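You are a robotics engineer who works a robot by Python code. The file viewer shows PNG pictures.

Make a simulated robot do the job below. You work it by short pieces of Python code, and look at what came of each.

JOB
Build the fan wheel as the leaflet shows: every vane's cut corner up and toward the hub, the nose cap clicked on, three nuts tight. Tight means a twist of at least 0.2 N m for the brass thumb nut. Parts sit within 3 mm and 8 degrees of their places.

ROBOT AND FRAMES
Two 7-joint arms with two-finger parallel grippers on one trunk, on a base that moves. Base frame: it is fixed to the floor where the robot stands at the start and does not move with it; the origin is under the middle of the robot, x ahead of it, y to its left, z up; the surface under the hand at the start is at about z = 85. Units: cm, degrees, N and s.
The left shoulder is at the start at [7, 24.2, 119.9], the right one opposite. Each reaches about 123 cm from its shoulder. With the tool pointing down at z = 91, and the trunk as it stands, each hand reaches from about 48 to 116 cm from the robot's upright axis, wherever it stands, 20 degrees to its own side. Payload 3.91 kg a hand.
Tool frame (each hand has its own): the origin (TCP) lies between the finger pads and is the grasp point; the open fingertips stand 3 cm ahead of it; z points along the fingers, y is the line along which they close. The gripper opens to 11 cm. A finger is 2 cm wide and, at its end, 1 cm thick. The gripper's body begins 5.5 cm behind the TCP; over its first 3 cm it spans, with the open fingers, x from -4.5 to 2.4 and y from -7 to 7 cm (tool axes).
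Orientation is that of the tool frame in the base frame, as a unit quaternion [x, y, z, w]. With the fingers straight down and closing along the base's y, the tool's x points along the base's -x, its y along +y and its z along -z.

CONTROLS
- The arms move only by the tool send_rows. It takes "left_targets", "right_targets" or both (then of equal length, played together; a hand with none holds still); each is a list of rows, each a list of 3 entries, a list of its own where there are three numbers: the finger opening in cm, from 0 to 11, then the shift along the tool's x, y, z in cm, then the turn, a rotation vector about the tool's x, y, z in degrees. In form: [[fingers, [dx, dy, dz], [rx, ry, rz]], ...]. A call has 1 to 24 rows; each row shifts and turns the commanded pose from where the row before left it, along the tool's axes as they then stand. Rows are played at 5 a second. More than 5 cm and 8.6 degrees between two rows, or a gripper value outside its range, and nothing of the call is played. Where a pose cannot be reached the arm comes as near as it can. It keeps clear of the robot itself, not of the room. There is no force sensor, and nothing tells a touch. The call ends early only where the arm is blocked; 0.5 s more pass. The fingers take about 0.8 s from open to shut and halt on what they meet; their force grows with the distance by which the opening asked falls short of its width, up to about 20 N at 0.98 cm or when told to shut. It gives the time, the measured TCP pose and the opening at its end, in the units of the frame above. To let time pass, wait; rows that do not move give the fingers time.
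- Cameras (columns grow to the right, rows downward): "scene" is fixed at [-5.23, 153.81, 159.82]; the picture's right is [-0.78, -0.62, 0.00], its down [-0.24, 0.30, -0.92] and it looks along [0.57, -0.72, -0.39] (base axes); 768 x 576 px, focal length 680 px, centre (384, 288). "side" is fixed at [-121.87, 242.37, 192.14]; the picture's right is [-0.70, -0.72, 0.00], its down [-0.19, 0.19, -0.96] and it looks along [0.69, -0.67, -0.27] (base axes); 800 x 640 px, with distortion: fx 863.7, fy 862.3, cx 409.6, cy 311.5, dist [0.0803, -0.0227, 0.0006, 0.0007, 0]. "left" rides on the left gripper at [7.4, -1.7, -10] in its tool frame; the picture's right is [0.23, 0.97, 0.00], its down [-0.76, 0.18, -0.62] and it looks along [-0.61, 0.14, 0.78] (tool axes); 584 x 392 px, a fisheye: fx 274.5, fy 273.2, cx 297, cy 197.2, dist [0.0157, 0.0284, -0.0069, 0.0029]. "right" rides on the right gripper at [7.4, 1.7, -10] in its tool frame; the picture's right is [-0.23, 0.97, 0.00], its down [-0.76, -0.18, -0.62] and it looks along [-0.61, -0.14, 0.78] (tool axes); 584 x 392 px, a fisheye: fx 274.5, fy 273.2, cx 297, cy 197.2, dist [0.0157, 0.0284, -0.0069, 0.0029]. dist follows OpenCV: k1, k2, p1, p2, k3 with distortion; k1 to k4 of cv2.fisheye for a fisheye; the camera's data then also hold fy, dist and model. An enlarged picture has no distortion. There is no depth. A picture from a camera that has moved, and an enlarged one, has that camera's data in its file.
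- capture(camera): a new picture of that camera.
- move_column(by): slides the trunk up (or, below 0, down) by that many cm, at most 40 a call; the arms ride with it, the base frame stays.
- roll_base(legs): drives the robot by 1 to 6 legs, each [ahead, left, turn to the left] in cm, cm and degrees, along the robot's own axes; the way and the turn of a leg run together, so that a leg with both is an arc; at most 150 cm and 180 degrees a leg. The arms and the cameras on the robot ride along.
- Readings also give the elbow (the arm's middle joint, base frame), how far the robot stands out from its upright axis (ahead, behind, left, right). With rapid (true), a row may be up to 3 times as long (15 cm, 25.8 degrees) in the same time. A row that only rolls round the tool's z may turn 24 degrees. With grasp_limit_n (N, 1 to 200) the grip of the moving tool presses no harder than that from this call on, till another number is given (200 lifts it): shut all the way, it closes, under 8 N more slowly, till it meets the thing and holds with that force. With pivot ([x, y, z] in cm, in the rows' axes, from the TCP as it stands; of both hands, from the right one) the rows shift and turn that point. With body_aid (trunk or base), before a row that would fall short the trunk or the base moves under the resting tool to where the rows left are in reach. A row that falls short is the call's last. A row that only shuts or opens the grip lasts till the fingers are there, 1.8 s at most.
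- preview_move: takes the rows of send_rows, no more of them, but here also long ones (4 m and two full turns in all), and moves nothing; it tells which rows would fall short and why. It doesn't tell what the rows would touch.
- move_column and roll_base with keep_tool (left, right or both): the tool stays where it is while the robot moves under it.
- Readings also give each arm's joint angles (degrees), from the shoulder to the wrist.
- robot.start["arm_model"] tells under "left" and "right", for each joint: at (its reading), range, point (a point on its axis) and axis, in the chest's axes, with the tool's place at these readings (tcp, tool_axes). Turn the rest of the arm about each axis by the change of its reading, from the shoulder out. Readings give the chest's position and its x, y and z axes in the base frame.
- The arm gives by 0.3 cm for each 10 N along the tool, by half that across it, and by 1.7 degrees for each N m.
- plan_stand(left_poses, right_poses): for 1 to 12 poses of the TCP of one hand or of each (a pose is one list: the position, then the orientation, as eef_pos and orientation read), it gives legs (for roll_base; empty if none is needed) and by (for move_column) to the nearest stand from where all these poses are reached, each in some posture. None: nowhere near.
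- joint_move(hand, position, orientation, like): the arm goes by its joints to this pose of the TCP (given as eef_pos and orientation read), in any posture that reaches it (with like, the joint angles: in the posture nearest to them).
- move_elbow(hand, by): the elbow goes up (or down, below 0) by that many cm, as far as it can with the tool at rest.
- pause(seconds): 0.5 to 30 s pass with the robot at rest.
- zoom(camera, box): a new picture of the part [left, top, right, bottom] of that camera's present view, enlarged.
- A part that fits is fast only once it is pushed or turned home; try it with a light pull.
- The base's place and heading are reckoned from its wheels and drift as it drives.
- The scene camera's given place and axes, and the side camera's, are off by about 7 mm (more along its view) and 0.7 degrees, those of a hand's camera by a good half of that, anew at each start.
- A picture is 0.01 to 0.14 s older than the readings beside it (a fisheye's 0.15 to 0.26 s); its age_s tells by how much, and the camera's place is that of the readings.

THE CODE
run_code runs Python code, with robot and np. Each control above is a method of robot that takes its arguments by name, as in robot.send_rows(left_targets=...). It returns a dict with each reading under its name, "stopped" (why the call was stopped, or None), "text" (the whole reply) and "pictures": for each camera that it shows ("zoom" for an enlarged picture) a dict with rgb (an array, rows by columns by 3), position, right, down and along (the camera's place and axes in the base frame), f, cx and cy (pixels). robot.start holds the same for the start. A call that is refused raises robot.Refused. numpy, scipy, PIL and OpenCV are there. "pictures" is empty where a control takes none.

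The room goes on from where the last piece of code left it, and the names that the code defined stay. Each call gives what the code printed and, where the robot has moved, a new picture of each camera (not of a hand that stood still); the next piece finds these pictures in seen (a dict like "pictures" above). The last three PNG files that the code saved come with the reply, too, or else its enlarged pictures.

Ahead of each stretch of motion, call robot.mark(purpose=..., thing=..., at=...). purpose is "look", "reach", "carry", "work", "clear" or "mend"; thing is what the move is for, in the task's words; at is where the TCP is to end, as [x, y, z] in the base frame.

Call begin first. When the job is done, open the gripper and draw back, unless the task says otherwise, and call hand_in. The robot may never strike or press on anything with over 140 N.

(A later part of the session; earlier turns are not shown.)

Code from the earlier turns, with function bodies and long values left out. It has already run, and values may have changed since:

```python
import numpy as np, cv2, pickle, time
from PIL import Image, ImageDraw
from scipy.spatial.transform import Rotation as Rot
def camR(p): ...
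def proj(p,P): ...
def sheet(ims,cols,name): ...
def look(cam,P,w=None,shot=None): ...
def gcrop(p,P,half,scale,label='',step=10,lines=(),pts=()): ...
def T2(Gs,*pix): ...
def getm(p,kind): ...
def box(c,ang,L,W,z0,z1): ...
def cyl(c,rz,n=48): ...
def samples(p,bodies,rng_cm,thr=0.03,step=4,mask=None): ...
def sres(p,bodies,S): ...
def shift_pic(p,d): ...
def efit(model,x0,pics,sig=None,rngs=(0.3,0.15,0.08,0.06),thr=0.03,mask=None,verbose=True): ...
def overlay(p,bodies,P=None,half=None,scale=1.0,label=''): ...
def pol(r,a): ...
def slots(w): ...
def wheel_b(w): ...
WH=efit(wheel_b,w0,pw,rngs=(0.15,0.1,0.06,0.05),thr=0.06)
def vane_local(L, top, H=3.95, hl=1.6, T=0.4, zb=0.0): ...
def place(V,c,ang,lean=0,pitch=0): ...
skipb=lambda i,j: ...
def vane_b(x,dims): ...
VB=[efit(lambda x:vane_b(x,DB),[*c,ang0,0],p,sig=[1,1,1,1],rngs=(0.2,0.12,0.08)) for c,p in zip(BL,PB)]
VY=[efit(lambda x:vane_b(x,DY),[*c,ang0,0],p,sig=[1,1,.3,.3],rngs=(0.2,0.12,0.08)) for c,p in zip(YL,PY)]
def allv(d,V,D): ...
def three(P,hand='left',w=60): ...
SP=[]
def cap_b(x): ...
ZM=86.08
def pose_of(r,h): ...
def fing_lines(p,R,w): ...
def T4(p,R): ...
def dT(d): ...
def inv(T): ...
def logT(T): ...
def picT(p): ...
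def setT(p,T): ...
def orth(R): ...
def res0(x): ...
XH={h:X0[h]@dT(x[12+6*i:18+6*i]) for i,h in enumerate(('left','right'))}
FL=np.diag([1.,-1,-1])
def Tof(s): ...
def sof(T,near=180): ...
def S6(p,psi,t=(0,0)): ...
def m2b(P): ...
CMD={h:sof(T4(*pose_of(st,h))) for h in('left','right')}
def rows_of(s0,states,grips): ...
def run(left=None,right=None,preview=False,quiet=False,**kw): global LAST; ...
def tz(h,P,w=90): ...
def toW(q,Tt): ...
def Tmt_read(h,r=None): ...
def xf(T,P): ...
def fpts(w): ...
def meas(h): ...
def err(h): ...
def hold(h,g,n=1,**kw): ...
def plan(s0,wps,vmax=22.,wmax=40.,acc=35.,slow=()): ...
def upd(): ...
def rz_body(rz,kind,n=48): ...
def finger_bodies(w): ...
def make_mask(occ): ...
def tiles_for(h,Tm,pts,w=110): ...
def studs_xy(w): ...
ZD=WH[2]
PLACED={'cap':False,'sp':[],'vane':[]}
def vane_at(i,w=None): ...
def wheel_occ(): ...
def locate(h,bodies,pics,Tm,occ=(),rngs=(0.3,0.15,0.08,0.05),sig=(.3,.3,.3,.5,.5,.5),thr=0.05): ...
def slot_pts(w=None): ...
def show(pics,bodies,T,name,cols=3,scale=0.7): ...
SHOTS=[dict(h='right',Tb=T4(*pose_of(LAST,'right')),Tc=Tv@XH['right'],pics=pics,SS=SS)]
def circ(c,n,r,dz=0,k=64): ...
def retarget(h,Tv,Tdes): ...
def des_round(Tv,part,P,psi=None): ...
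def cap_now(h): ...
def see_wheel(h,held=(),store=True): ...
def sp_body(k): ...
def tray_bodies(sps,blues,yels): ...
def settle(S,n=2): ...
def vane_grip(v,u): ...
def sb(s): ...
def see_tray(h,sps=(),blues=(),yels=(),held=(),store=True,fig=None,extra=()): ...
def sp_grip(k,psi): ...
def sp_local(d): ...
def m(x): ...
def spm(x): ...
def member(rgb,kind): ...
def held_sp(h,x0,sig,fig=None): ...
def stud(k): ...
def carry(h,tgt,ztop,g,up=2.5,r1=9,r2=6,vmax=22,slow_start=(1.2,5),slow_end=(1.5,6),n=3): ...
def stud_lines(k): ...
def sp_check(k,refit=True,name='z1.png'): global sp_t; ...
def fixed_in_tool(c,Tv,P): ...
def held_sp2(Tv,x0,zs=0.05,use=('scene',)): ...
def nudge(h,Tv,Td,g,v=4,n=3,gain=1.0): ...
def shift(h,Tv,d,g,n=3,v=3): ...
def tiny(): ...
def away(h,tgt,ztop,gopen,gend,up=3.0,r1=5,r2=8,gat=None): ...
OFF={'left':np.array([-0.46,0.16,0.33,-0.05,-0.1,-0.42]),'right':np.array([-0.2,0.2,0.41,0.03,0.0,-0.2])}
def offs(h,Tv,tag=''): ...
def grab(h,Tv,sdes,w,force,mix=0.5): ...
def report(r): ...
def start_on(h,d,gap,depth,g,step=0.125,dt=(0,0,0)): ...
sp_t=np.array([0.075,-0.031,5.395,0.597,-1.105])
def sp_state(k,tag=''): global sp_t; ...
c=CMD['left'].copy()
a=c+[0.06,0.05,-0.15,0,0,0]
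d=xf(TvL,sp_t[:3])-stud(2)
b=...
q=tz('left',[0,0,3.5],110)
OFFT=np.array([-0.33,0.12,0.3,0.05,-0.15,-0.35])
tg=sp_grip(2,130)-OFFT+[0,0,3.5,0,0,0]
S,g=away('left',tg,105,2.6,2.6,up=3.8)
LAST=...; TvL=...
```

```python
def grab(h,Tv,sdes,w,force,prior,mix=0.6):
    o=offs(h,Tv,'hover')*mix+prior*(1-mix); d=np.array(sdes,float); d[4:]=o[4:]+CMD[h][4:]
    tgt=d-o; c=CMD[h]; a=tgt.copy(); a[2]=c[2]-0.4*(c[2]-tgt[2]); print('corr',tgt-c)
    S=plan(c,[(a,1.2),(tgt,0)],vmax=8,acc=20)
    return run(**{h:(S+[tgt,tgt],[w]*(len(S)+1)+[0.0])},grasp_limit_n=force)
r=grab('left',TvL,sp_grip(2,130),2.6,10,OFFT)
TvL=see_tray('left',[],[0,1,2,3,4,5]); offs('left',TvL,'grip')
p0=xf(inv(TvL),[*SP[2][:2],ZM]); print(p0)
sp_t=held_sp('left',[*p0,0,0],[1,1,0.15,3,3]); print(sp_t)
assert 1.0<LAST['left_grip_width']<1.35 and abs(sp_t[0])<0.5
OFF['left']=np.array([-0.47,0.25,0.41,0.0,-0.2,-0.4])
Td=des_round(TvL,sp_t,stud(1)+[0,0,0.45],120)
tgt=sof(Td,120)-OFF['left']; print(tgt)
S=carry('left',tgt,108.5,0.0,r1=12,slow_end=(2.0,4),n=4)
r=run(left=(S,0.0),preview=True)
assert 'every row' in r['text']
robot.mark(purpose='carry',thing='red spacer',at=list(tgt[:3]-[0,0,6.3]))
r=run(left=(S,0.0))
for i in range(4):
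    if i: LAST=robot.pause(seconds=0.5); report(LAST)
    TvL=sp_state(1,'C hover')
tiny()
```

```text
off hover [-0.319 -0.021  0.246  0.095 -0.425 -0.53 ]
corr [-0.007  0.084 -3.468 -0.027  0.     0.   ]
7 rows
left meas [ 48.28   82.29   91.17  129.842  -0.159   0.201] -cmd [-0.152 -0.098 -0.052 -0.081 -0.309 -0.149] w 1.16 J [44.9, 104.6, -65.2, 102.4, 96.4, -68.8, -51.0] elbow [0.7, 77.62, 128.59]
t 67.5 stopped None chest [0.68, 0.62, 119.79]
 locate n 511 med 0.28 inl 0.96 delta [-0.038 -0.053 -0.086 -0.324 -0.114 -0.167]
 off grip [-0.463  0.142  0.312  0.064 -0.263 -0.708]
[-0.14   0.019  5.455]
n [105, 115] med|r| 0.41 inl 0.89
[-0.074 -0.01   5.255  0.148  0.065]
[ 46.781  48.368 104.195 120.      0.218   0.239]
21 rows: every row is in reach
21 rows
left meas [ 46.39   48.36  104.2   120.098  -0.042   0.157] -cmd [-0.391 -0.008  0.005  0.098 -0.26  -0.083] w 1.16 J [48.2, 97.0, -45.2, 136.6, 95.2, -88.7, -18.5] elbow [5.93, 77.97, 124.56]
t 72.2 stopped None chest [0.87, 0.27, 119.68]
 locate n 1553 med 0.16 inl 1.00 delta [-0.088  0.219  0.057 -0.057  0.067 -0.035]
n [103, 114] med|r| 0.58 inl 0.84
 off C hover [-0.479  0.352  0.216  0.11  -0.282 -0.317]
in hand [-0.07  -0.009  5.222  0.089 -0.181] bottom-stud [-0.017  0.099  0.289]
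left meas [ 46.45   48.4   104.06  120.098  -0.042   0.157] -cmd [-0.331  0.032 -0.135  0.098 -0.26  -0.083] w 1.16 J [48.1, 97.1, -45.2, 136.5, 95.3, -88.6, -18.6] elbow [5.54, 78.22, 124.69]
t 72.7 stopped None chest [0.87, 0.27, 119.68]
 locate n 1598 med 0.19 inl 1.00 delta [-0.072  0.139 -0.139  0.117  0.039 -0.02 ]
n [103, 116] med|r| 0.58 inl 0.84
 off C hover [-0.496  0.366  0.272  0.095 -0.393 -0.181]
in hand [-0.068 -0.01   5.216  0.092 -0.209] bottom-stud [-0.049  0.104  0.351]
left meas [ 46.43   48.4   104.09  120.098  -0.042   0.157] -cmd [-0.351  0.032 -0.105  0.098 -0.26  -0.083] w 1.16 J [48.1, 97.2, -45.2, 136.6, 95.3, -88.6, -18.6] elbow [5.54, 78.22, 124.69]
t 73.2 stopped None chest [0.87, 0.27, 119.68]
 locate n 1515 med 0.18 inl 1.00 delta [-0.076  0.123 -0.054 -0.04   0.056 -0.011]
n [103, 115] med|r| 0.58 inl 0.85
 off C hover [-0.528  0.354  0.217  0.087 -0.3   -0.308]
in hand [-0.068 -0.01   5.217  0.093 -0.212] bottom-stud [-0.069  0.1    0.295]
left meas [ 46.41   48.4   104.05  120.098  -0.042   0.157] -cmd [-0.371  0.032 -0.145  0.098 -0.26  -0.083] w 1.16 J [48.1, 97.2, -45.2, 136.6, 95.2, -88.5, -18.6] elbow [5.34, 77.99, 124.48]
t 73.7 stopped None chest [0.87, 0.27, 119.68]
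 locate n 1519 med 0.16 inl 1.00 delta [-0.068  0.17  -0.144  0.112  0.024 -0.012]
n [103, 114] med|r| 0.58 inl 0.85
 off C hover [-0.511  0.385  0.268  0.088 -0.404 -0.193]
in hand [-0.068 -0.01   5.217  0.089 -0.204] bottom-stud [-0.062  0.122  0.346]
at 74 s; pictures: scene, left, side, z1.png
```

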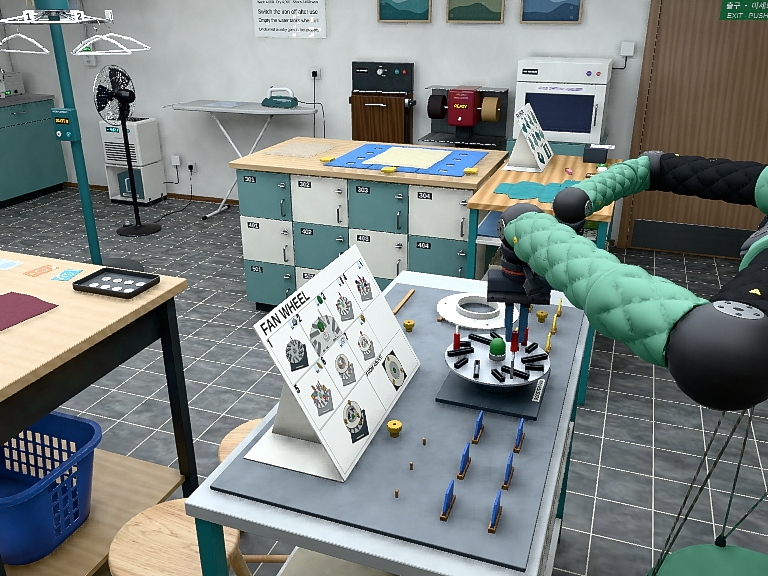

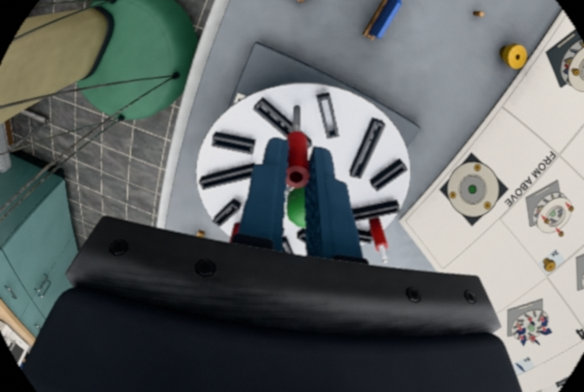

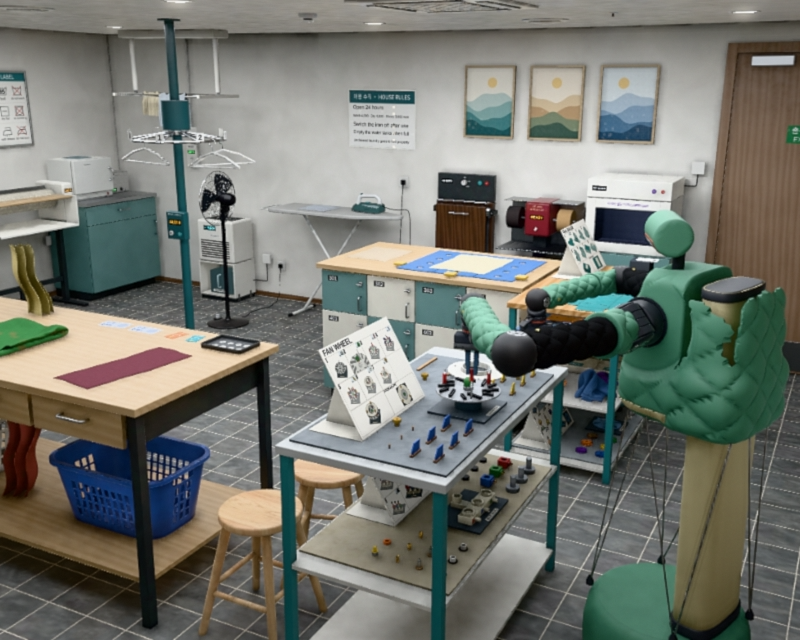

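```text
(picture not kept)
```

```python
x=held_sp2(TvL,sp_t,zs=0.3); print(x, xf(TvL,x[:3])-stud(1))
sp_t=x; TvL=sp_check(1,False)
```

```text
n [103, 115, 26] med|r| 0.67 inl 0.86
[-0.059 -0.013  5.197  0.089 -0.274] [-0.069  0.128  0.366]
 locate n 1498 med 0.16 inl 1.00 delta [-0.068  0.17  -0.144  0.112  0.024 -0.013]
tool [ 46.27   48.753 104.463 120.088  -0.186   0.047] bottom-stud [-0.069  0.128  0.366]
at 74 s; pictures: z1.png
```

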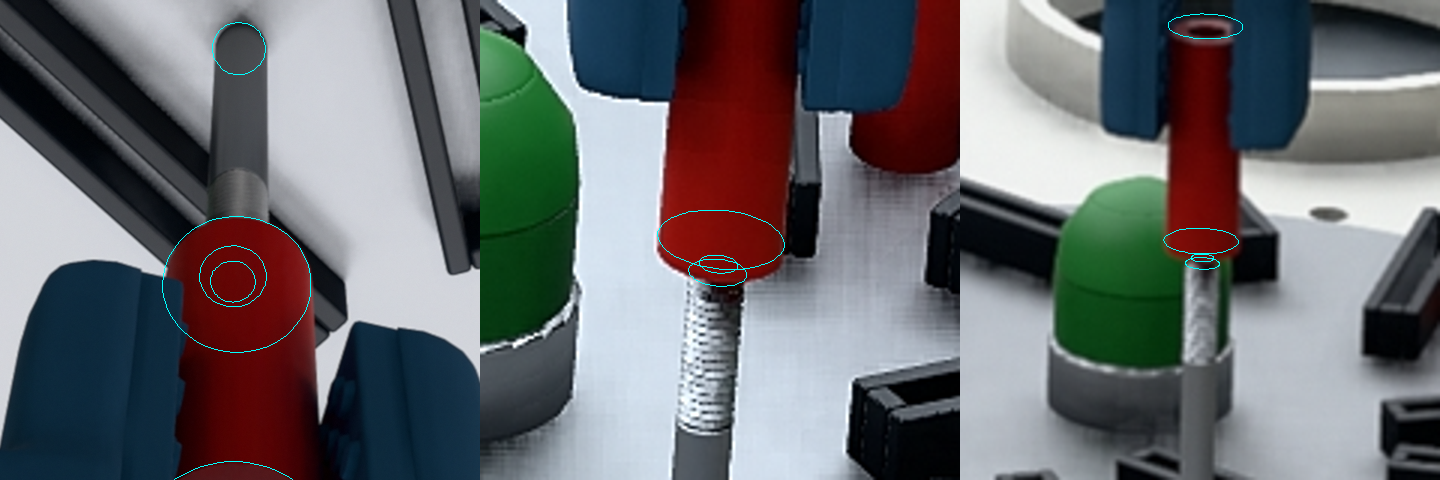

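```python
sp_t=held_sp('left',[-0.17,-0.01,5.42,0,0.5],[1,1,0,3,3]); print(sp_t)
d=xf(TvL,sp_t[:3])-stud(1); print(d)
d_mean=d+np.array([-0.049,0.106,0.32])-np.array([-0.062,0.122,0.346]); print(d_mean)
TvL=sp_check(1,False,'z2.png')
def sp_state(k,tag=''):
    global sp_t
    Tv=see_wheel('left',[spm(sp_t)[0][0]]); sp_t=held_sp('left',sp_t,[1,1,0,3,3]); offs('left',Tv,tag)
    print('in hand',sp_t,'bottom-stud',xf(Tv,sp_t[:3])-stud(k)); return Tv
robot.mark(purpose='work',thing='red spacer',at=list(CMD['left'][:3]-[0,0,5.95]))
c=CMD['left'].copy(); a=c+[-d_mean[0],-d_mean[1],0,0,0,0]; b=a+[0,0,-d_mean[2]-0.3,0,0,0]
r=run(left=([a]+[a+(b-a)*t for t in(0.25,0.5,0.75,1,1,1,1)],0.0))
TvL=sp_state(1)
```

```text
n [104, 104] med|r| 0.83 inl 0.79
[-0.151  0.013  5.42   0.123  0.444]
[-0.001  0.06   0.143]
[0.012 0.044 0.117]
 locate n 1491 med 0.16 inl 1.00 delta [-0.068  0.17  -0.145  0.112  0.023 -0.013]
tool [ 46.27   48.753 104.463 120.088  -0.187   0.046] bottom-stud [-0.001  0.06   0.143]
8 rows
left meas [ 46.45   48.52  103.72  120.098  -0.042   0.157] -cmd [-0.319  0.196 -0.058  0.098 -0.26  -0.083] w 1.16 J [47.8, 97.1, -45.4, 136.5, 94.9, -88.1, -18.7] elbow [5.61, 78.16, 124.51]
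t 75.4 stopped None chest [0.87, 0.26, 119.68]
 locate n 1388 med 0.22 inl 1.00 delta [-0.193  0.099 -0.055  0.008 -0.013  0.015]
n [104, 116] med|r| 0.86 inl 0.74
 off  [-0.458  0.406  0.266  0.06  -0.384 -0.301]
in hand [-0.16   0.01   5.42   0.153  0.359] bottom-stud [ 0.052  0.03  -0.276]
at 75 s; pictures: scene, left, side, z2.png
```

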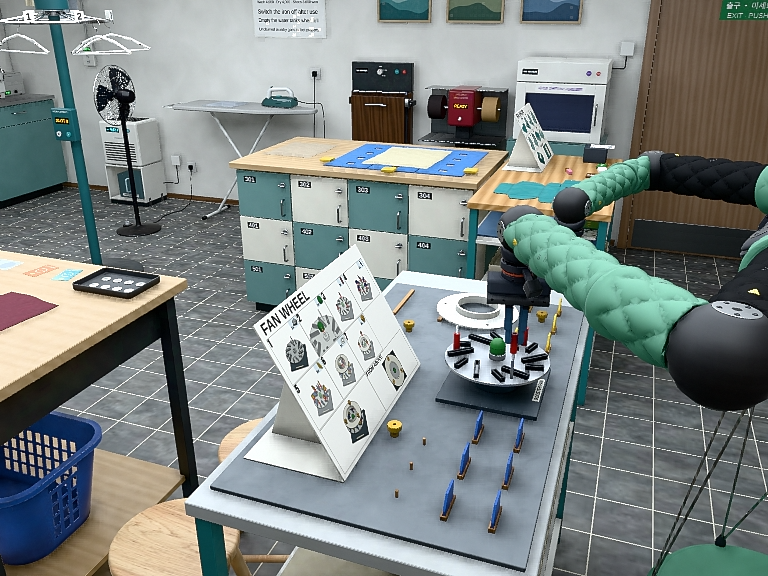

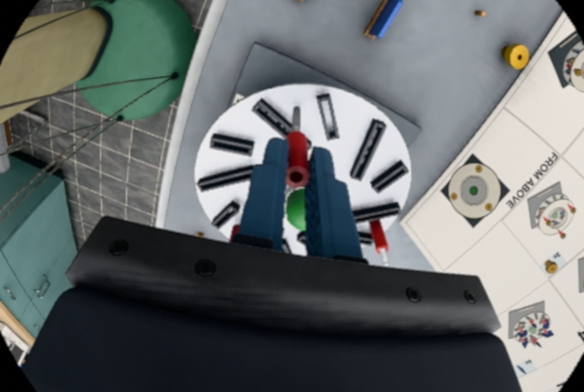

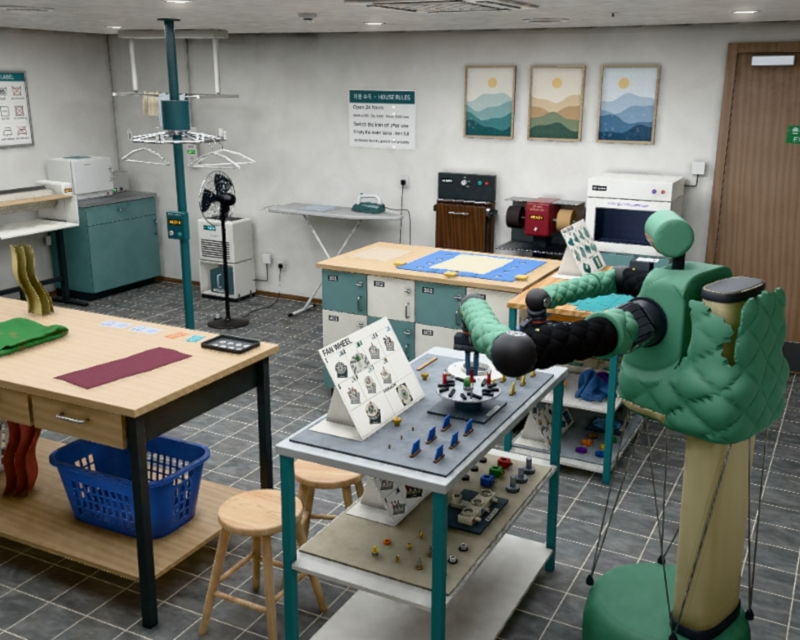

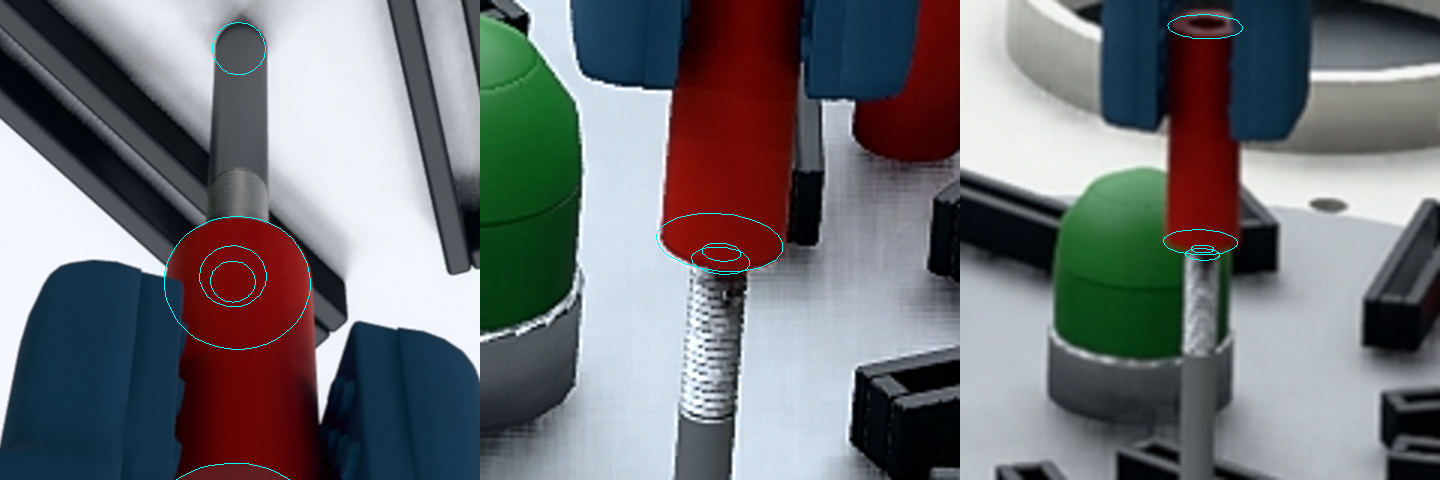

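```python
b=CMD['left']+[-0.04,-0.03,-(xf(TvL,sp_t[:3])[2]-ZD)-0.03,0,0,0]
r=run(left=(settle(plan(CMD['left'],[(b,0)],vmax=4,acc=10),2),0.0))
TvL=see_wheel('left',[spm(sp_t)[0][0]]); offs('left',TvL); print('above disc',xf(TvL,sp_t[:3])[2]-ZD)
q=tz('left',[0,0,3.5],110); A=gcrop(q,[0,0,3.5],240,1,lines=[xf(inv(TvL),circ([*studs_xy(WH)[1],z],[0,0,1],0.65)) for z in(ZD,ZD+3.98)])
P=[*studs_xy(WH)[1],95]; sheet([A,gcrop(look('scene',P),P,120,2)],2,'z1.png')
camp=(TvL@XH['left'])[:3,3]; print(camp)
def slot_ortho(i,Tv,h,z,res=0.006):
    c,a,L=slots(WH)[i]; Ti=inv(Tv)
    pp=[toW(tz(h,xf(Ti,[*(c+pol(s,a)),z]),70),Tv) for s in((-L/3,0,L/3) if L>4 else (-L/4,L/4))]
    us=np.arange(-L/2-0.3,L/2+0.3,res); vs=np.arange(-0.9,0.9,res); U,V=np.meshgrid(us,vs)
    P=np.c_[c[0]+U.ravel()*np.cos(np.radians(a))-V.ravel()*np.sin(np.radians(a)),c[1]+U.ravel()*np.sin(np.radians(a))+V.ravel()*np.cos(np.radians(a)),np.full(U.size,z)]
    out=np.zeros(U.shape+(3,),np.uint8); best=np.full(U.shape,-1.)
    for p in pp:
        uv=proj(p,P).astype(np.float32); u=uv[:,0].reshape(U.shape); v=uv[:,1].reshape(U.shape)
        m=np.minimum(np.minimum(u,583-u),np.minimum(v,583-v)); k=m>best; out[k]=cv2.remap(p['rgb'],u,v,cv2.INTER_CUBIC)[k]; best[k]=m[k]
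    I=Image.fromarray((255*(out/255.)**0.55).astype(np.uint8)); d=ImageDraw.Draw(I)
    for u in np.arange(-3,3.01,0.1):
        x=(u-us[0])/res; d.line([x,0,x,12 if abs(u*2-round(u*2))<1e-6 else 5],fill=(255,0,255))
    for v in np.arange(-0.8,0.81,0.1):
        y=(v-vs[0])/res; d.line([0,y,12 if abs(v*2-round(v*2))<1e-6 else 5,y],fill=(255,0,255))
    print(i,'cam rel slot',Rot.from_euler('z',-a,degrees=True).apply(camp-[*c,z]),'u0',us[0],'v0',vs[0]); return I
sheet([slot_ortho(7,TvL,'left',ZD+0.95),slot_ortho(1,TvL,'left',ZD+0.95)],1,'z2.png')
```

```text
11 rows
left meas [ 46.5    48.31   98.29  119.999  -0.057  -0.099] -cmd [-0.229  0.016  0.087 -0.001 -0.275 -0.339] w 1.16 J [43.9, 96.8, -49.2, 136.9, 89.1, -82.8, -17.9] elbow [6.58, 78.04, 123.83]
t 77.7 stopped None chest [0.9, 0.29, 119.68]
 locate n 1038 med 0.25 inl 0.98 delta [-0.097  0.053 -0.03   0.014  0.253 -0.092]
 off  [-0.453  0.288  0.385  0.069 -0.172 -0.419]
above disc 0.08855525170677936
[ 41.183  53.978 108.315]
7 cam rel slot [ 8.309  0.294 14.285] u0 -2.120027541384242 v0 -0.9
1 cam rel slot [ 9.025  8.561 14.285] u0 -3.1191435293467995 v0 -0.9
at 78 s; pictures: scene, left, side, z1.png, z2.png
```

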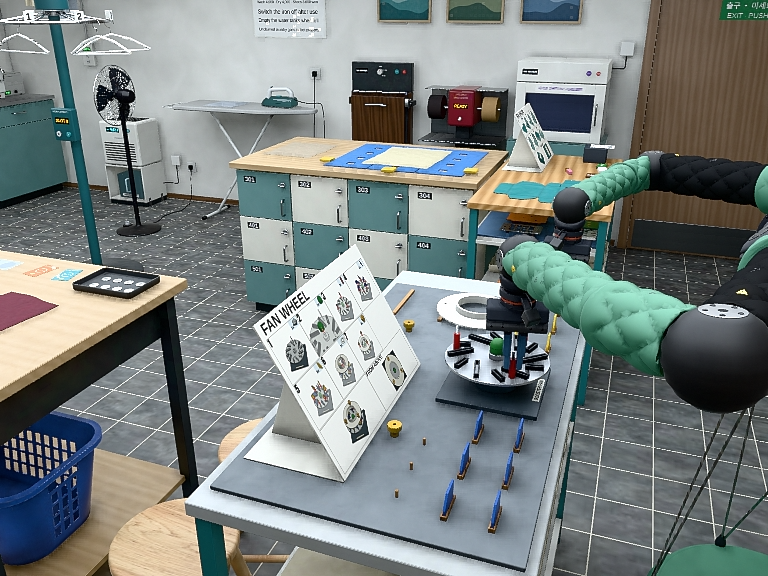

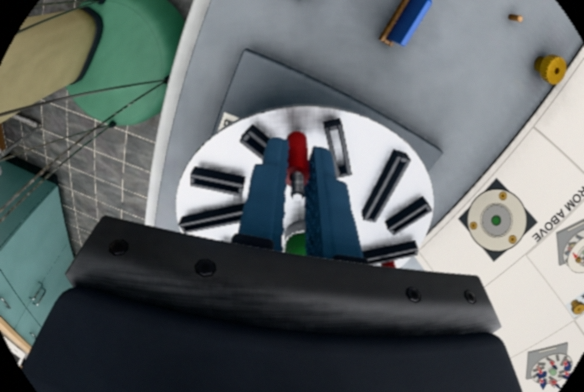

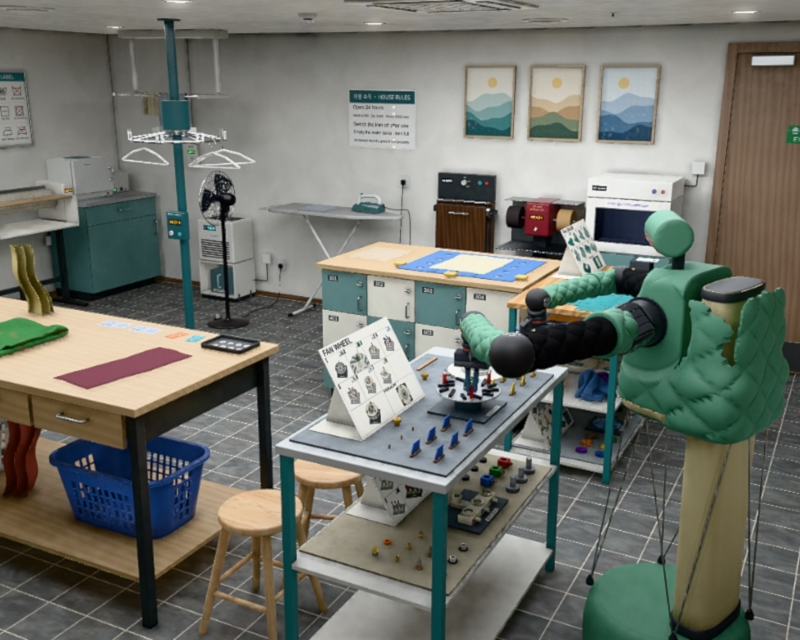

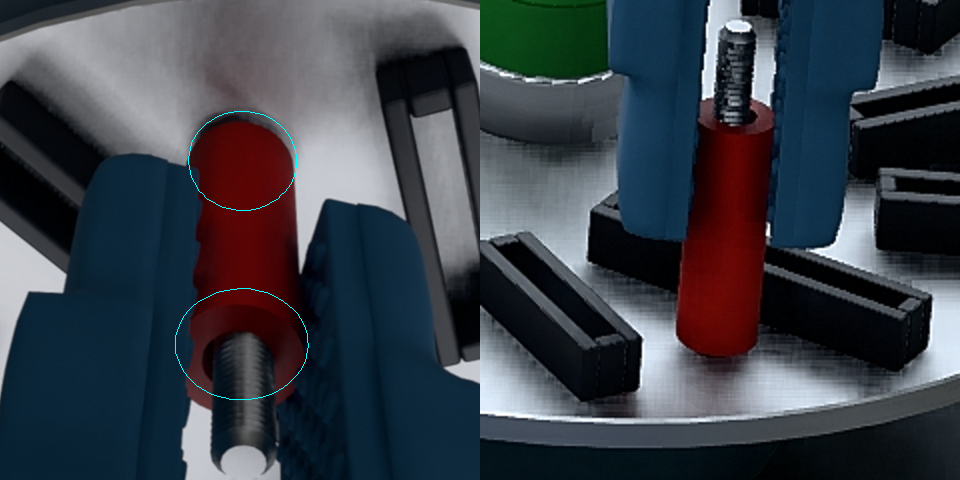

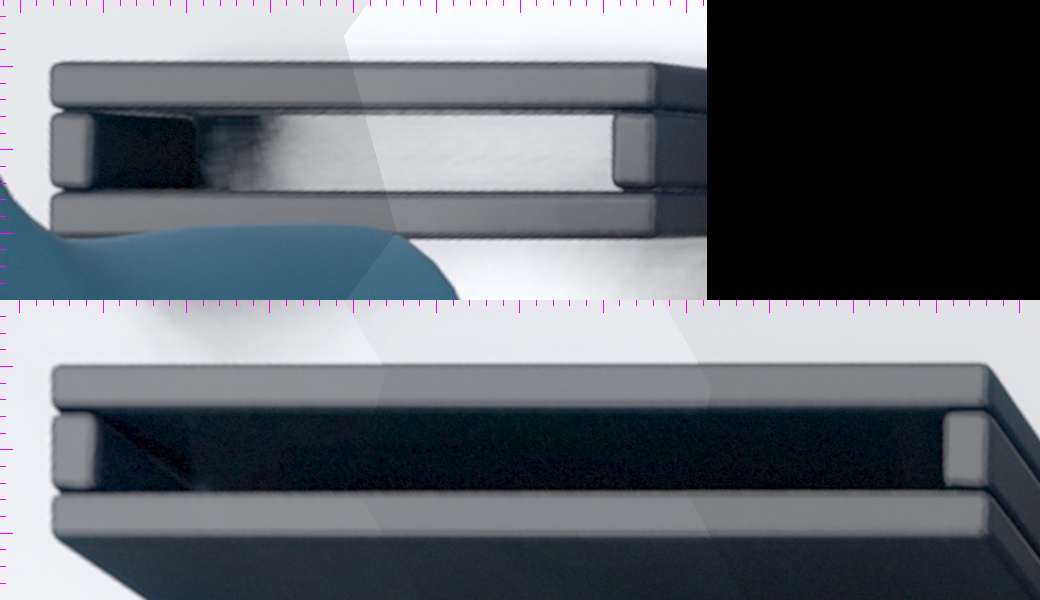

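```python
PLACED['sp'].append(1)
OFFT=np.array([-0.38,0.12,0.28,0.08,-0.3,-0.45])
UG=-0.6
tg=vane_grip(VB[2],UG)-OFFT+[0,0,3.3,0,0,0]
S,g=away('left',tg,103.8,2.6,1.8,up=3.8,r2=4)
S=settle(S,1); g=g+[g[-1]]
print(np.array(S)[:,:4])
r=run(left=(S,g),preview=True); assert 'every row' in r['text']
robot.mark(purpose='reach',thing='blue vane',at=list(tg[:3]-[0,0,3.3]))
r=run(left=(S,g))
TvL=see_tray('left',[],[0,1,2,3,4,5],fig='z1.png'); offs('left',TvL,'VB2 hover')
pw=[look('scene',[*WH[:2],94]),look('side',[*WH[:2],94])]
w2=efit(wheel_b,WH,pw,sig=[1,1,0,5]+[0]*10,rngs=(0.15,0.08),thr=0.06); print(w2[:4]-WH[:4])
overlay(pw[0],wheel_b(w2)).save('z2.png')
```

```text
[[ 46.729  48.294  98.203 120.   ]
 [ 46.729  48.294  98.828 120.   ]
 [ 46.729  48.294 100.09  120.   ]
 [ 46.729  48.294 101.844 120.   ]
 [ 46.787  49.907 103.795 118.25 ]
 [ 46.926  53.764 103.8   114.064]
 [ 47.065  57.632 103.21  109.865]
 [ 47.119  59.148  99.841 108.22 ]
 [ 47.119  59.148  96.932 108.22 ]
 [ 47.119  59.148  95.165 108.22 ]
 [ 47.119  59.148  94.54  108.22 ]
 [ 47.119  59.148  94.54  108.22 ]
 [ 47.119  59.148  94.54  108.22 ]
 [ 47.119  59.148  94.54  108.22 ]]
14 rows: every row is in reach
14 rows
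left meas [ 46.78   59.17   94.59  108.485   0.041   0.253] -cmd [-0.339  0.022  0.05   0.265 -0.259 -0.197] w 1.78 J [43.5, 103.3, -57.4, 127.8, 89.5, -73.8, -43.9] elbow [2.12, 77.52, 128.05]
t 80.9 stopped None chest [0.8, 0.41, 119.73]
 locate n 248 med 0.12 inl 0.94 delta [-0.315  0.161 -0.069 -0.017  0.306 -0.154]
 off VB2 hover [-0.4    0.135  0.39   0.396 -0.107 -0.307]
n [281, 194] med|r| 0.29 inl 0.96
[-0.006 -0.     0.     0.006]
at 81 s; pictures: scene, left, side, z1.png, z2.png
```

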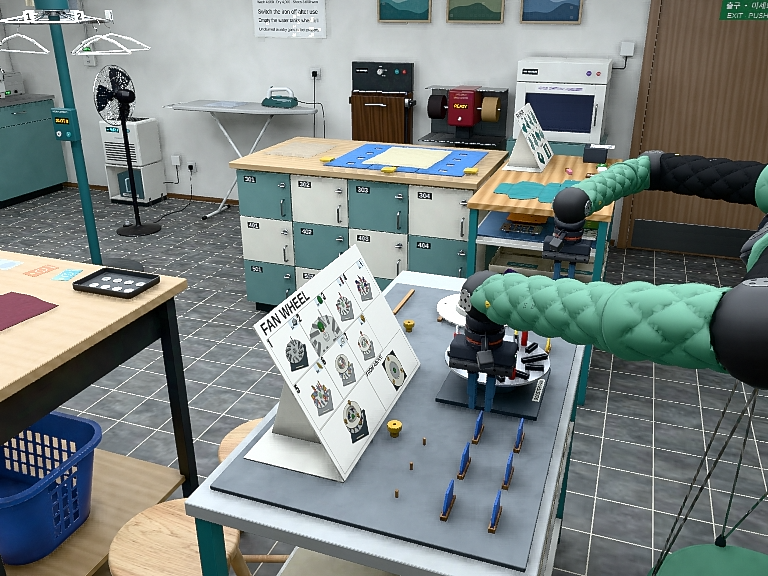

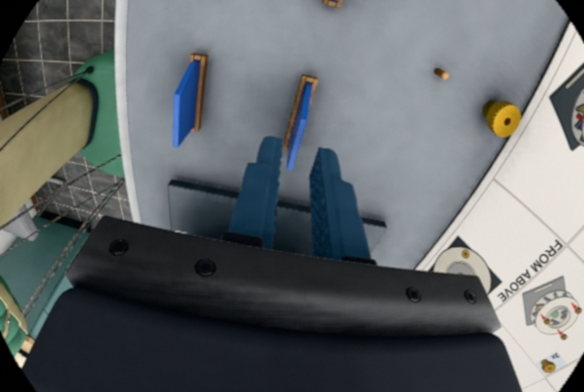

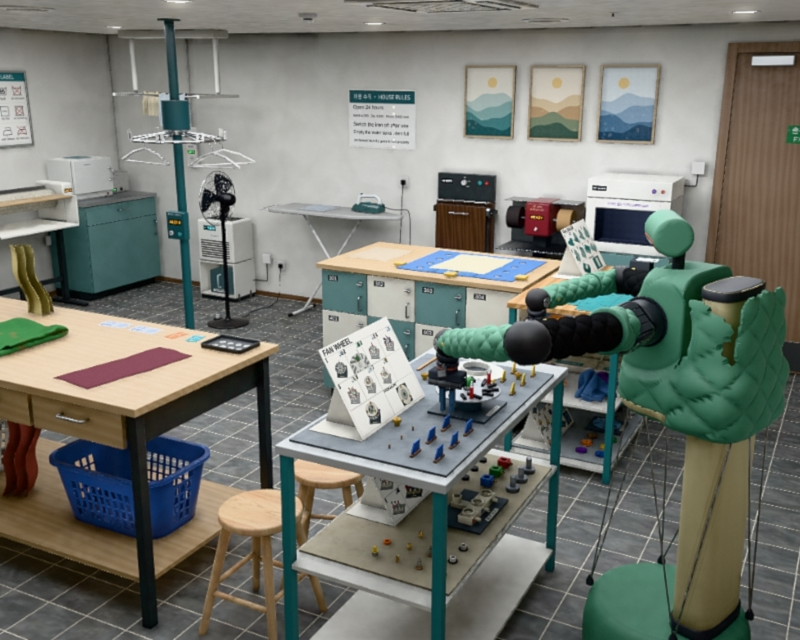

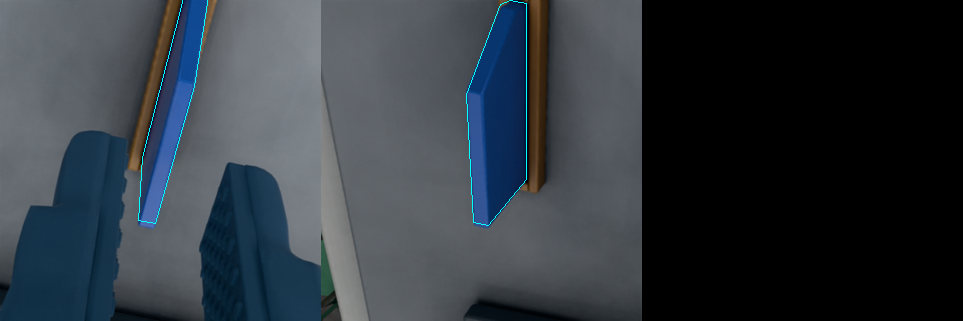

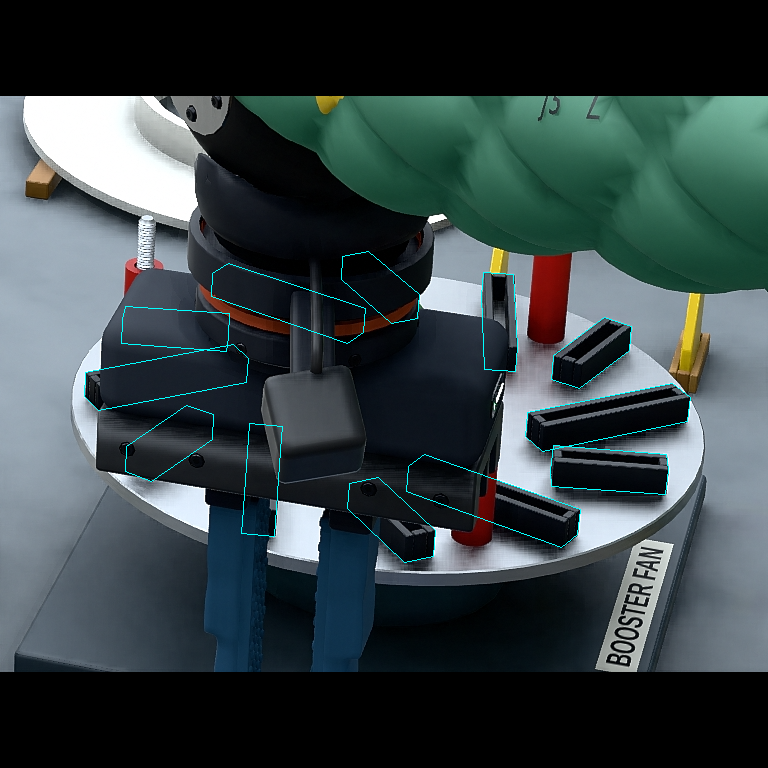

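```python
_member2=member
def member(rgb,kind):
    a=rgb.astype(np.float32); R,Gc,B=a[...,0],a[...,1],a[...,2]; s=R+Gc+B+30
    if kind=='brown': return np.clip((R-B)/s,-0.03,1)*2.5
    if kind=='blue': return np.clip((B-0.5*(R+Gc))/s,0.03,1)*2
    return _member2(rgb,kind)
def vane_b(x,dims):
    return [(place(vane_local(*dims[1:],zb=0.85),[x[0],x[1],ZM],x[2],x[3]),dims[0],{'skip':skipb})]
cap_now('left'); Ti=inv(TvL)
pp=[]
for k in(2,5):
    for u,z in((2.3,87),(0.5,89),(-2,88.5)): pp.append(tz('left',xf(Ti,[*(VB[k][:2]+pol(u,108.3)),z]),70))
ps=[look('scene',[*VB[5][:2],88]),look('side',[*VB[5][:2],88]),look('scene',[*VB[4][:2],88])]
def m(x,Tm=TvL):
    T=inv(Tm@dT(x[:6])); B=[]
    for j,k in enumerate((2,5)):
        v=np.r_[VB[k][:2]+x[14+2*j:16+2*j],108.3,x[18+j]]
        B+=[(xf(T,b[0]),)+b[1:] for b in vane_b(v,('blue',*x[6:11]))]
        B.append((xf(T,box(VB[k][:2]+x[20+2*j:22+2*j],108.3,x[11],x[12],ZM,ZM+x[13])),'brown'))
    return B
occ=finger_bodies(1.78)
x0=np.r_[np.zeros(6),4.95,3.4,3.95,1.6,0.4,5.7,1.1,0.75,np.zeros(10)]
x=efit(m,x0,pp,sig=[.2,.2,.1,.3,.3,.3]+[1]*8+[0.03]*4+[1,1]+[0.03]*4,rngs=(0.15,0.08,0.05,0.03),mask=make_mask(occ),thr=0.02); print(x)
sheet([overlay(p,m(x),scale=0.8) for p in pp],3,'z1.png')
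```

```text
n [248, 338, 222, 197, 328, 251] med|r| 0.21 inl 0.99
[ 0.101  0.034  0.038  0.24  -0.303 -0.062  4.904  3.545  4.016  1.637  0.373  5.619  1.025  0.835  0.002 -0.002 -0.004  0.023  0.103  0.515  0.033 -0.009
 -0.002  0.002]
at 81 s; pictures: z1.png
```

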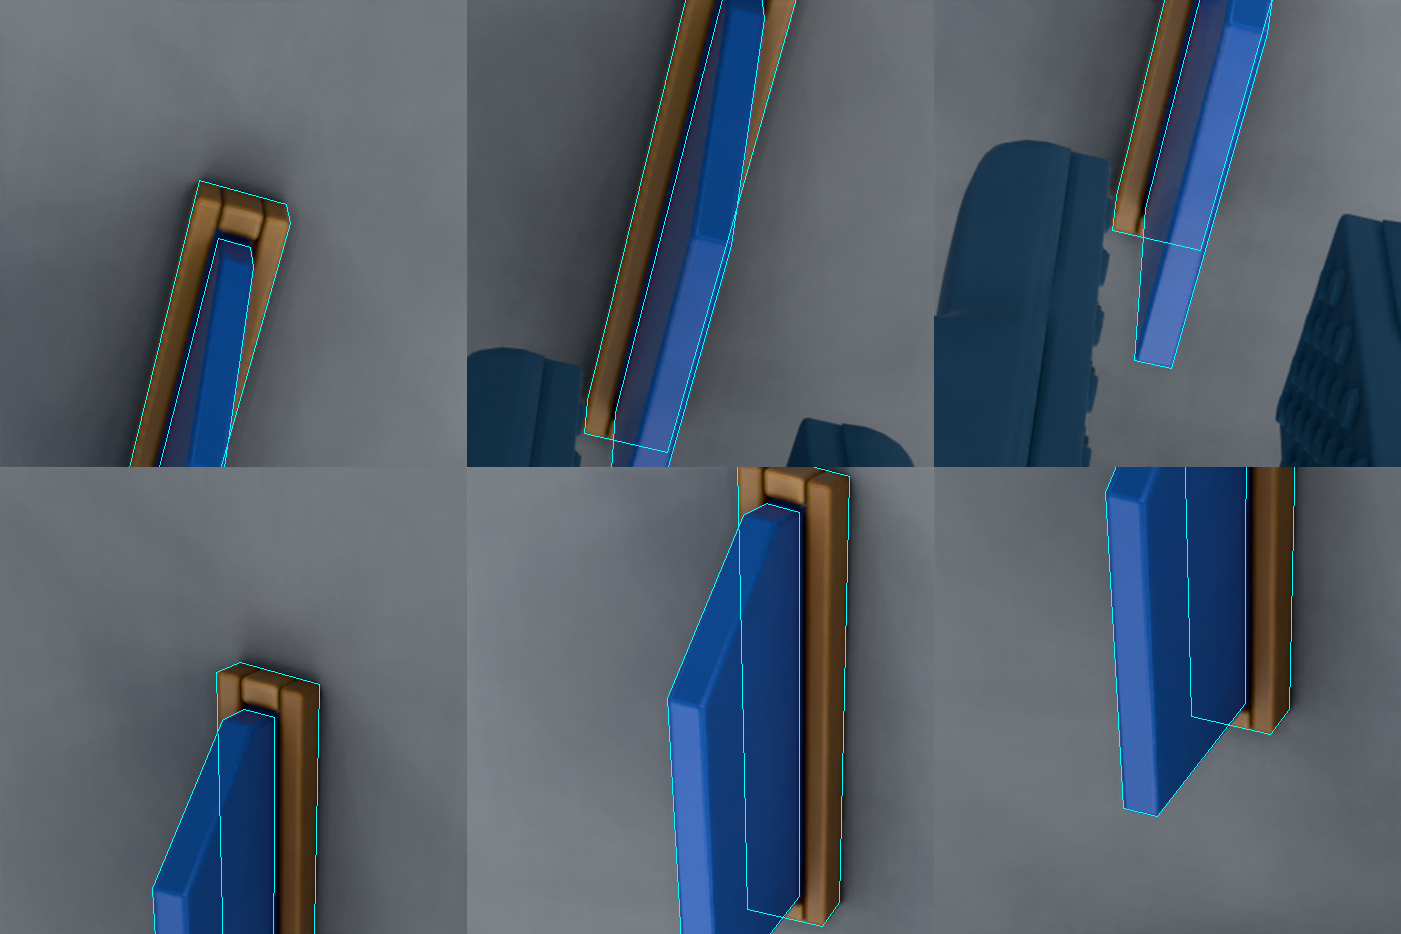

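```python
DB=('blue',4.92,3.52,3.97,1.62,0.38); DY=('yellow',2.92,1.45,3.97,1.62,0.38)
for j,k in enumerate((2,5)): pass
BLEFT=[0,1,2,3,4,5]; YLEFT=[0,1,2,3,4,5]
def holder(v,D): return (box(v[:2],v[2],D[1]+0.70,1.03,ZM,ZM+0.82),'brown')
def tray2(h,excl=None,held=(),fig=None,sig=(.3,.3,.1,.3,.3,.3)):
    V,D,L=(VB,DB,BLEFT) if h=='left' else (VY,DY,YLEFT)
    B=[holder(v,D) for v in V]; vs=[vane_b(V[k],D)[0] for k in L if k!=excl]; B+=vs
    cap_now(h); Tm=Tof(CMD[h]+OT[h]); Tr=Tmt_read(h)
    pts=np.vstack([b[0][::2] for b in B]+[b[0].mean(0) for b in B]); Ti=inv(Tm)
    pts=pts[np.linalg.norm(xf(Ti,pts)[:,:2],axis=1)<16]
    pics=tiles_for(h,Tm,pts,100)
    Tv,SS=locate(h,B,pics,Tm,[(b[0]*[1,1,1]+[0,0,0],'m') for b in []]+[(W,'t') for W in held],thr=0.03,sig=sig,rngs=(0.25,0.12,0.06,0.04))
    if fig: show(pics[:6],B,Tv,fig,scale=0.55)
    return Tv
OT={'left':OFFT,'right':np.array([-0.3,0.3,0.4,-0.05,-0.2,-0.3])}
TvL=tray2('left'); 
def vane_m(D):
    V=vane_local(*D[1:])
    def m(x): return [(V@FL.T@Rot.from_rotvec(np.radians(x[3:6])).as_matrix().T+x[:3],D[0])]
    return m
def vT(x): return T4(x[:3],Rot.from_rotvec(np.radians(x[3:6])).as_matrix()@FL)   # vane frame in the tool frame
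def xv(T): return np.r_[T[:3,3],np.degrees(Rot.from_matrix(T[:3,:3]@FL).as_rotvec())]
def vane_world(v): return T4(np.r_[v[:2],ZM],Rot.from_euler('z',v[2],degrees=True).as_matrix())
def held_vane(h,D,x0,sig,fig=None,occ=(),rngs=(0.12,0.06,0.03)):
    m=vane_m(D); T=vT(x0); L=D[1]
    pp=[tz(h,xf(T,P),64) for P in([L/2-0.3,0,0.6],[L/2-1.4,0,3],[-L/2+0.6,0,3.97])]
    x=efit(m,x0,pp,sig=sig,rngs=rngs,mask=make_mask(finger_bodies(LAST[h+'_grip_width'])+list(occ)),thr=0.02)
    if fig: sheet([overlay(p,m(x),scale=0.8) for p in pp],3,fig)
    return x
r=grab('left',TvL,vane_grip(VB[2],UG),1.8,20,OFFT)
x0=xv(inv(Tof(CMD['left']+OFFT))@vane_world(VB[2]))
TvL=tray2('left',excl=2,held=[vane_m(DB)(x0)[0][0]],fig='z2.png'); offs('left',TvL,'grip')
vx0=xv(inv(TvL)@vane_world(VB[2])); print('from table',vx0)
```

```text
locate n 1155 med 0.47 inl 0.93 delta [ 0.08  -0.022 -0.104  0.022  0.26  -0.406]
 off hover [-0.426  0.189  0.384  0.486 -0.06  -0.347]
corr [ 0.027 -0.041 -3.362 -0.244  0.     0.   ]
6 rows
left meas [ 46.7    59.12   91.2   107.819   0.228   0.118] -cmd [-0.447  0.013  0.022 -0.157 -0.072 -0.332] w 0.29 J [41.5, 102.2, -59.5, 127.4, 86.3, -70.6, -43.5] elbow [2.89, 78.01, 127.59]
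t 82.5 stopped None chest [0.81, 0.41, 119.73]
 locate n 554 med 0.22 inl 0.86 delta [ 0.114 -0.117 -0.023 -0.786  0.125 -0.154]
 off grip [-0.527  0.192  0.303  0.234  0.063 -1.158]
from table [ 0.521  0.029  5.402  0.787 -0.123 -0.09 ]
at 83 s; pictures: scene, left, side, z2.png
```

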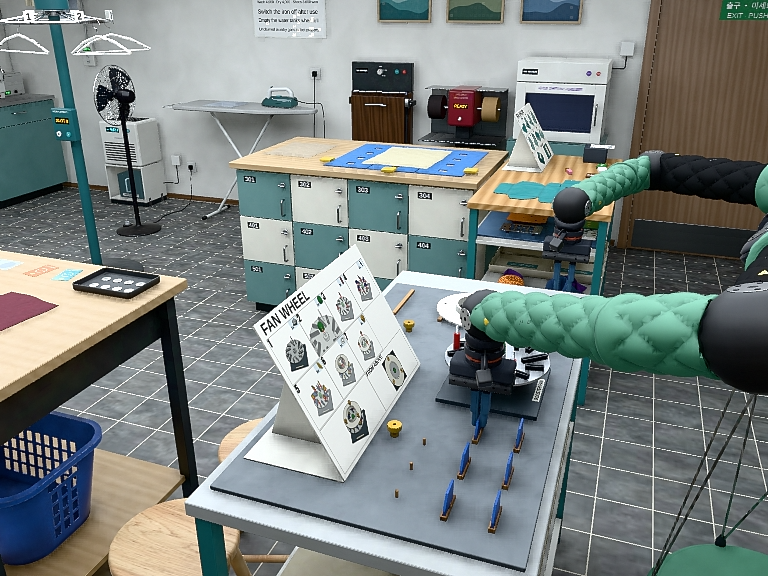

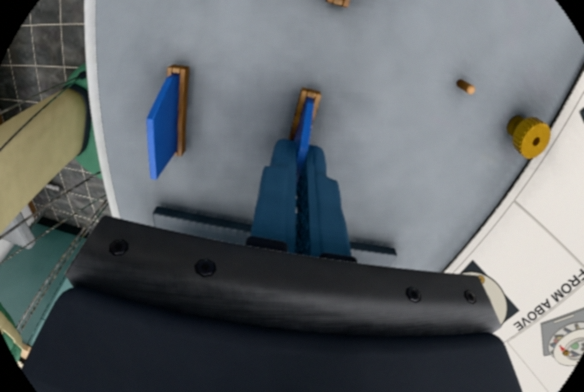

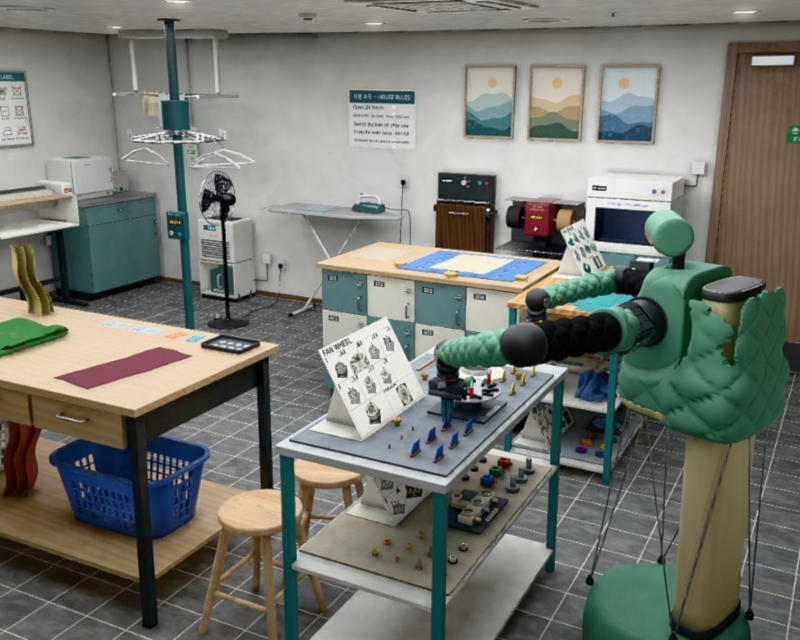

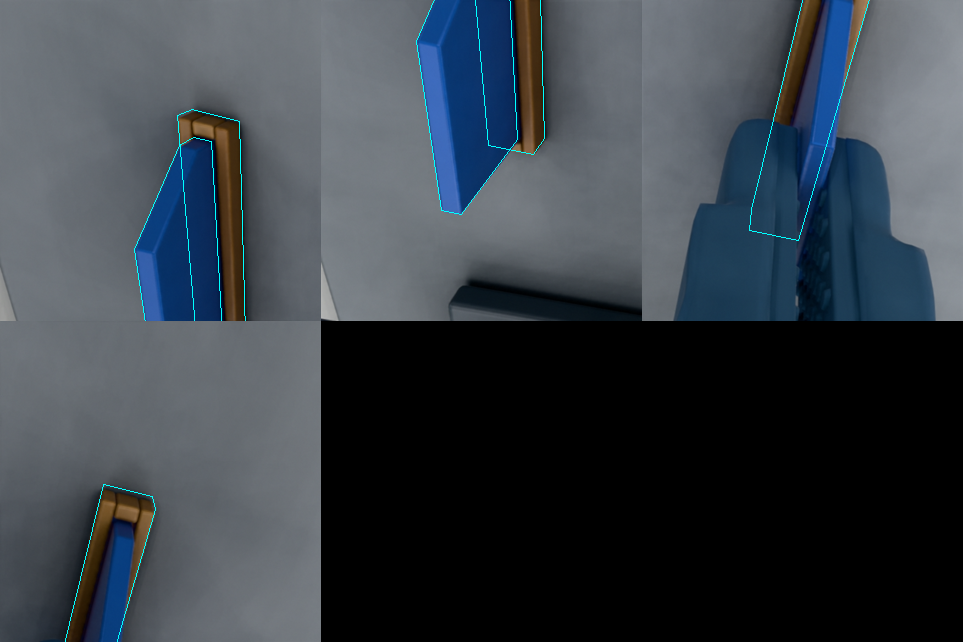

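```python
RIM=0.95
def slotT(i):
    c,a,L=slots(WH)[i]; return T4(np.r_[c,ZD],Rot.from_euler('z',a+180,degrees=True).as_matrix())
def dims(i): return DB if i<6 else DY
def vpose(i,du,dv,hh,th,yaw=0,roll=0):
    Lv=dims(i)[1]+0.04
    return slotT(i)@T4([-Lv/2+du,dv,hh],Rot.from_euler('ZYX',[yaw,-th,roll],degrees=True).as_matrix())@T4([Lv/2,0,0],np.eye(3))
def vstate(i,Tv,vx):
    """du,dv,h of the outer bottom corner; pitch,yaw,roll ; dv,h of the inner corner"""
    Lv=dims(i)[1]+0.04; T=inv(slotT(i))@Tv@vT(vx); p=xf(T,[-Lv/2,0,0]); f=xf(T,[Lv/2,0,0]); e=Rot.from_matrix(T[:3,:3]).as_euler('ZYX',degrees=True)
    return np.array([p[0]+Lv/2,p[1],p[2],-e[1],e[0],e[2]]),f-[Lv/2,0,0]
PSI={0:239.1,1:299.1,2:-0.9,3:59.1,4:119.1,5:179.1,6:269.1,7:-30.9,8:29.1,9:89.1,10:149.1,11:209.1}
def tool_for(i,vx,*a): return sof(vpose(i,*a)@inv(vT(vx)),PSI[i])
vx=np.r_[vx0[0],0,5.42,0,0,0]
I=5; TH=4.0
tgt=tool_for(I,vx,0.2,0,RIM+0.5,TH)-OFF['left']; print(tgt)
S=carry('left',tgt,109,0.0,r1=12,r2=4.5,slow_start=(1.5,4),slow_end=(2.0,4),n=4)
r=run(left=(S,0.0),preview=True); assert 'every row' in r['text']
robot.mark(purpose='carry',thing='blue vane',at=list(tgt[:3]-[0,0,1.45]))
r=run(left=(S,0.0)); BLEFT.remove(2)
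def see_wheel(h,held=(),store=True):
    cap_now(h); Tm=Tof(CMD[h]+OFF[h]); Tr=Tmt_read(h); Tm[2,3]=0.5*(Tm[2,3]+Tr[2,3]+0.05); pics=tiles_for(h,Tm,slot_pts())
    Tv,SS=locate(h,wheel_b(WH),pics,Tm,[(V,'m') for V in wheel_occ()]+[(V,'t') for V in held],rngs=(0.35,0.2,0.1,0.05))
    if store: SHOTS.append(dict(h=h,Tb=T4(*pose_of(LAST,h)),Tc=Tv@XH[h],cmd=CMD[h].copy()))
    global LASTPICS; LASTPICS=pics
    return Tv
def vane_check(h,i,sig=(.3,.1,0,1,2,1),fig='z1.png',tag='',refit=True):
    global vx
    D=dims(i); Tv=see_wheel(h,[vane_m(D)(vx)[0][0]]); o=offs(h,Tv,'slot%d '%i+tag)
    if refit: vx=held_vane(h,D,vx,sig); print(' in hand',vx)
    s,f=vstate(i,Tv,vx); print(' outer corner du,dv,h,pitch,yaw,roll',s,' inner',f)
    if fig:
        Ti=inv(Tv); Li=D[1]+0.16; T=vT(vx)
        rim=xf(Ti@slotT(i),np.array([[-Li/2,-.24,RIM],[Li/2,-.24,RIM],[Li/2,.24,RIM],[-Li/2,.24,RIM],[-Li/2,-.24,RIM]]))
        V=vane_m(D)(vx)[0][0]; wire=[V[[0,1,2,3,4,0]],V[[5,6,7,8,9,5]],V[[1,6]],V[[2,7]],V[[3,8]]]
        P=xf(T,[D[1]/2-0.8,0,1]); q=tz(h,P,75); q=dict(q,rgb=(255*(q['rgb']/255.)**0.7).astype(np.uint8))
        ims=[gcrop(q,P,270,1,lines=wire+[rim])]
        Pw=xf(Tv@T,[0,0,0.8])
        for c in('scene','side'): ims.append(gcrop(look(c,Pw),Pw,90,3,lines=[xf(Tv,L) for L in wire[:2]]))
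        sheet(ims,3,fig)
    return Tv,s
TvL,s=vane_check('left',I,tag='hover')
```

```text
[ 60.066  38.627  99.663 179.099   0.263   4.4  ]
24 rows: every row is in reach
24 rows
left meas [ 59.92   38.49   99.87  179.197  -0.087   4.014] -cmd [-0.146 -0.137  0.207  0.098 -0.349 -0.386] w 0.26 J [58.6, 69.9, -54.1, 124.6, 87.6, -103.1, 50.5] elbow [26.17, 74.27, 110.56]
t 87.4 stopped None chest [0.97, 0.29, 119.75]
 locate n 1906 med 0.26 inl 0.99 delta [-0.134 -0.081 -0.012 -0.082 -0.155  0.045]
 off slot5 hover [-0.337  0.167  0.448 -0.048 -0.12  -0.557]
n [177, 162, 0] med|r| 0.21 inl 0.96
 in hand [ 0.414  0.01   5.42   0.098 -0.497 -0.26 ]
 outer corner du,dv,h,pitch,yaw,roll [-0.058  0.054  1.506  3.348  0.216  0.003]  inner [-0.067  0.073  1.796]
at 87 s; pictures: scene, left, side, z1.png
```

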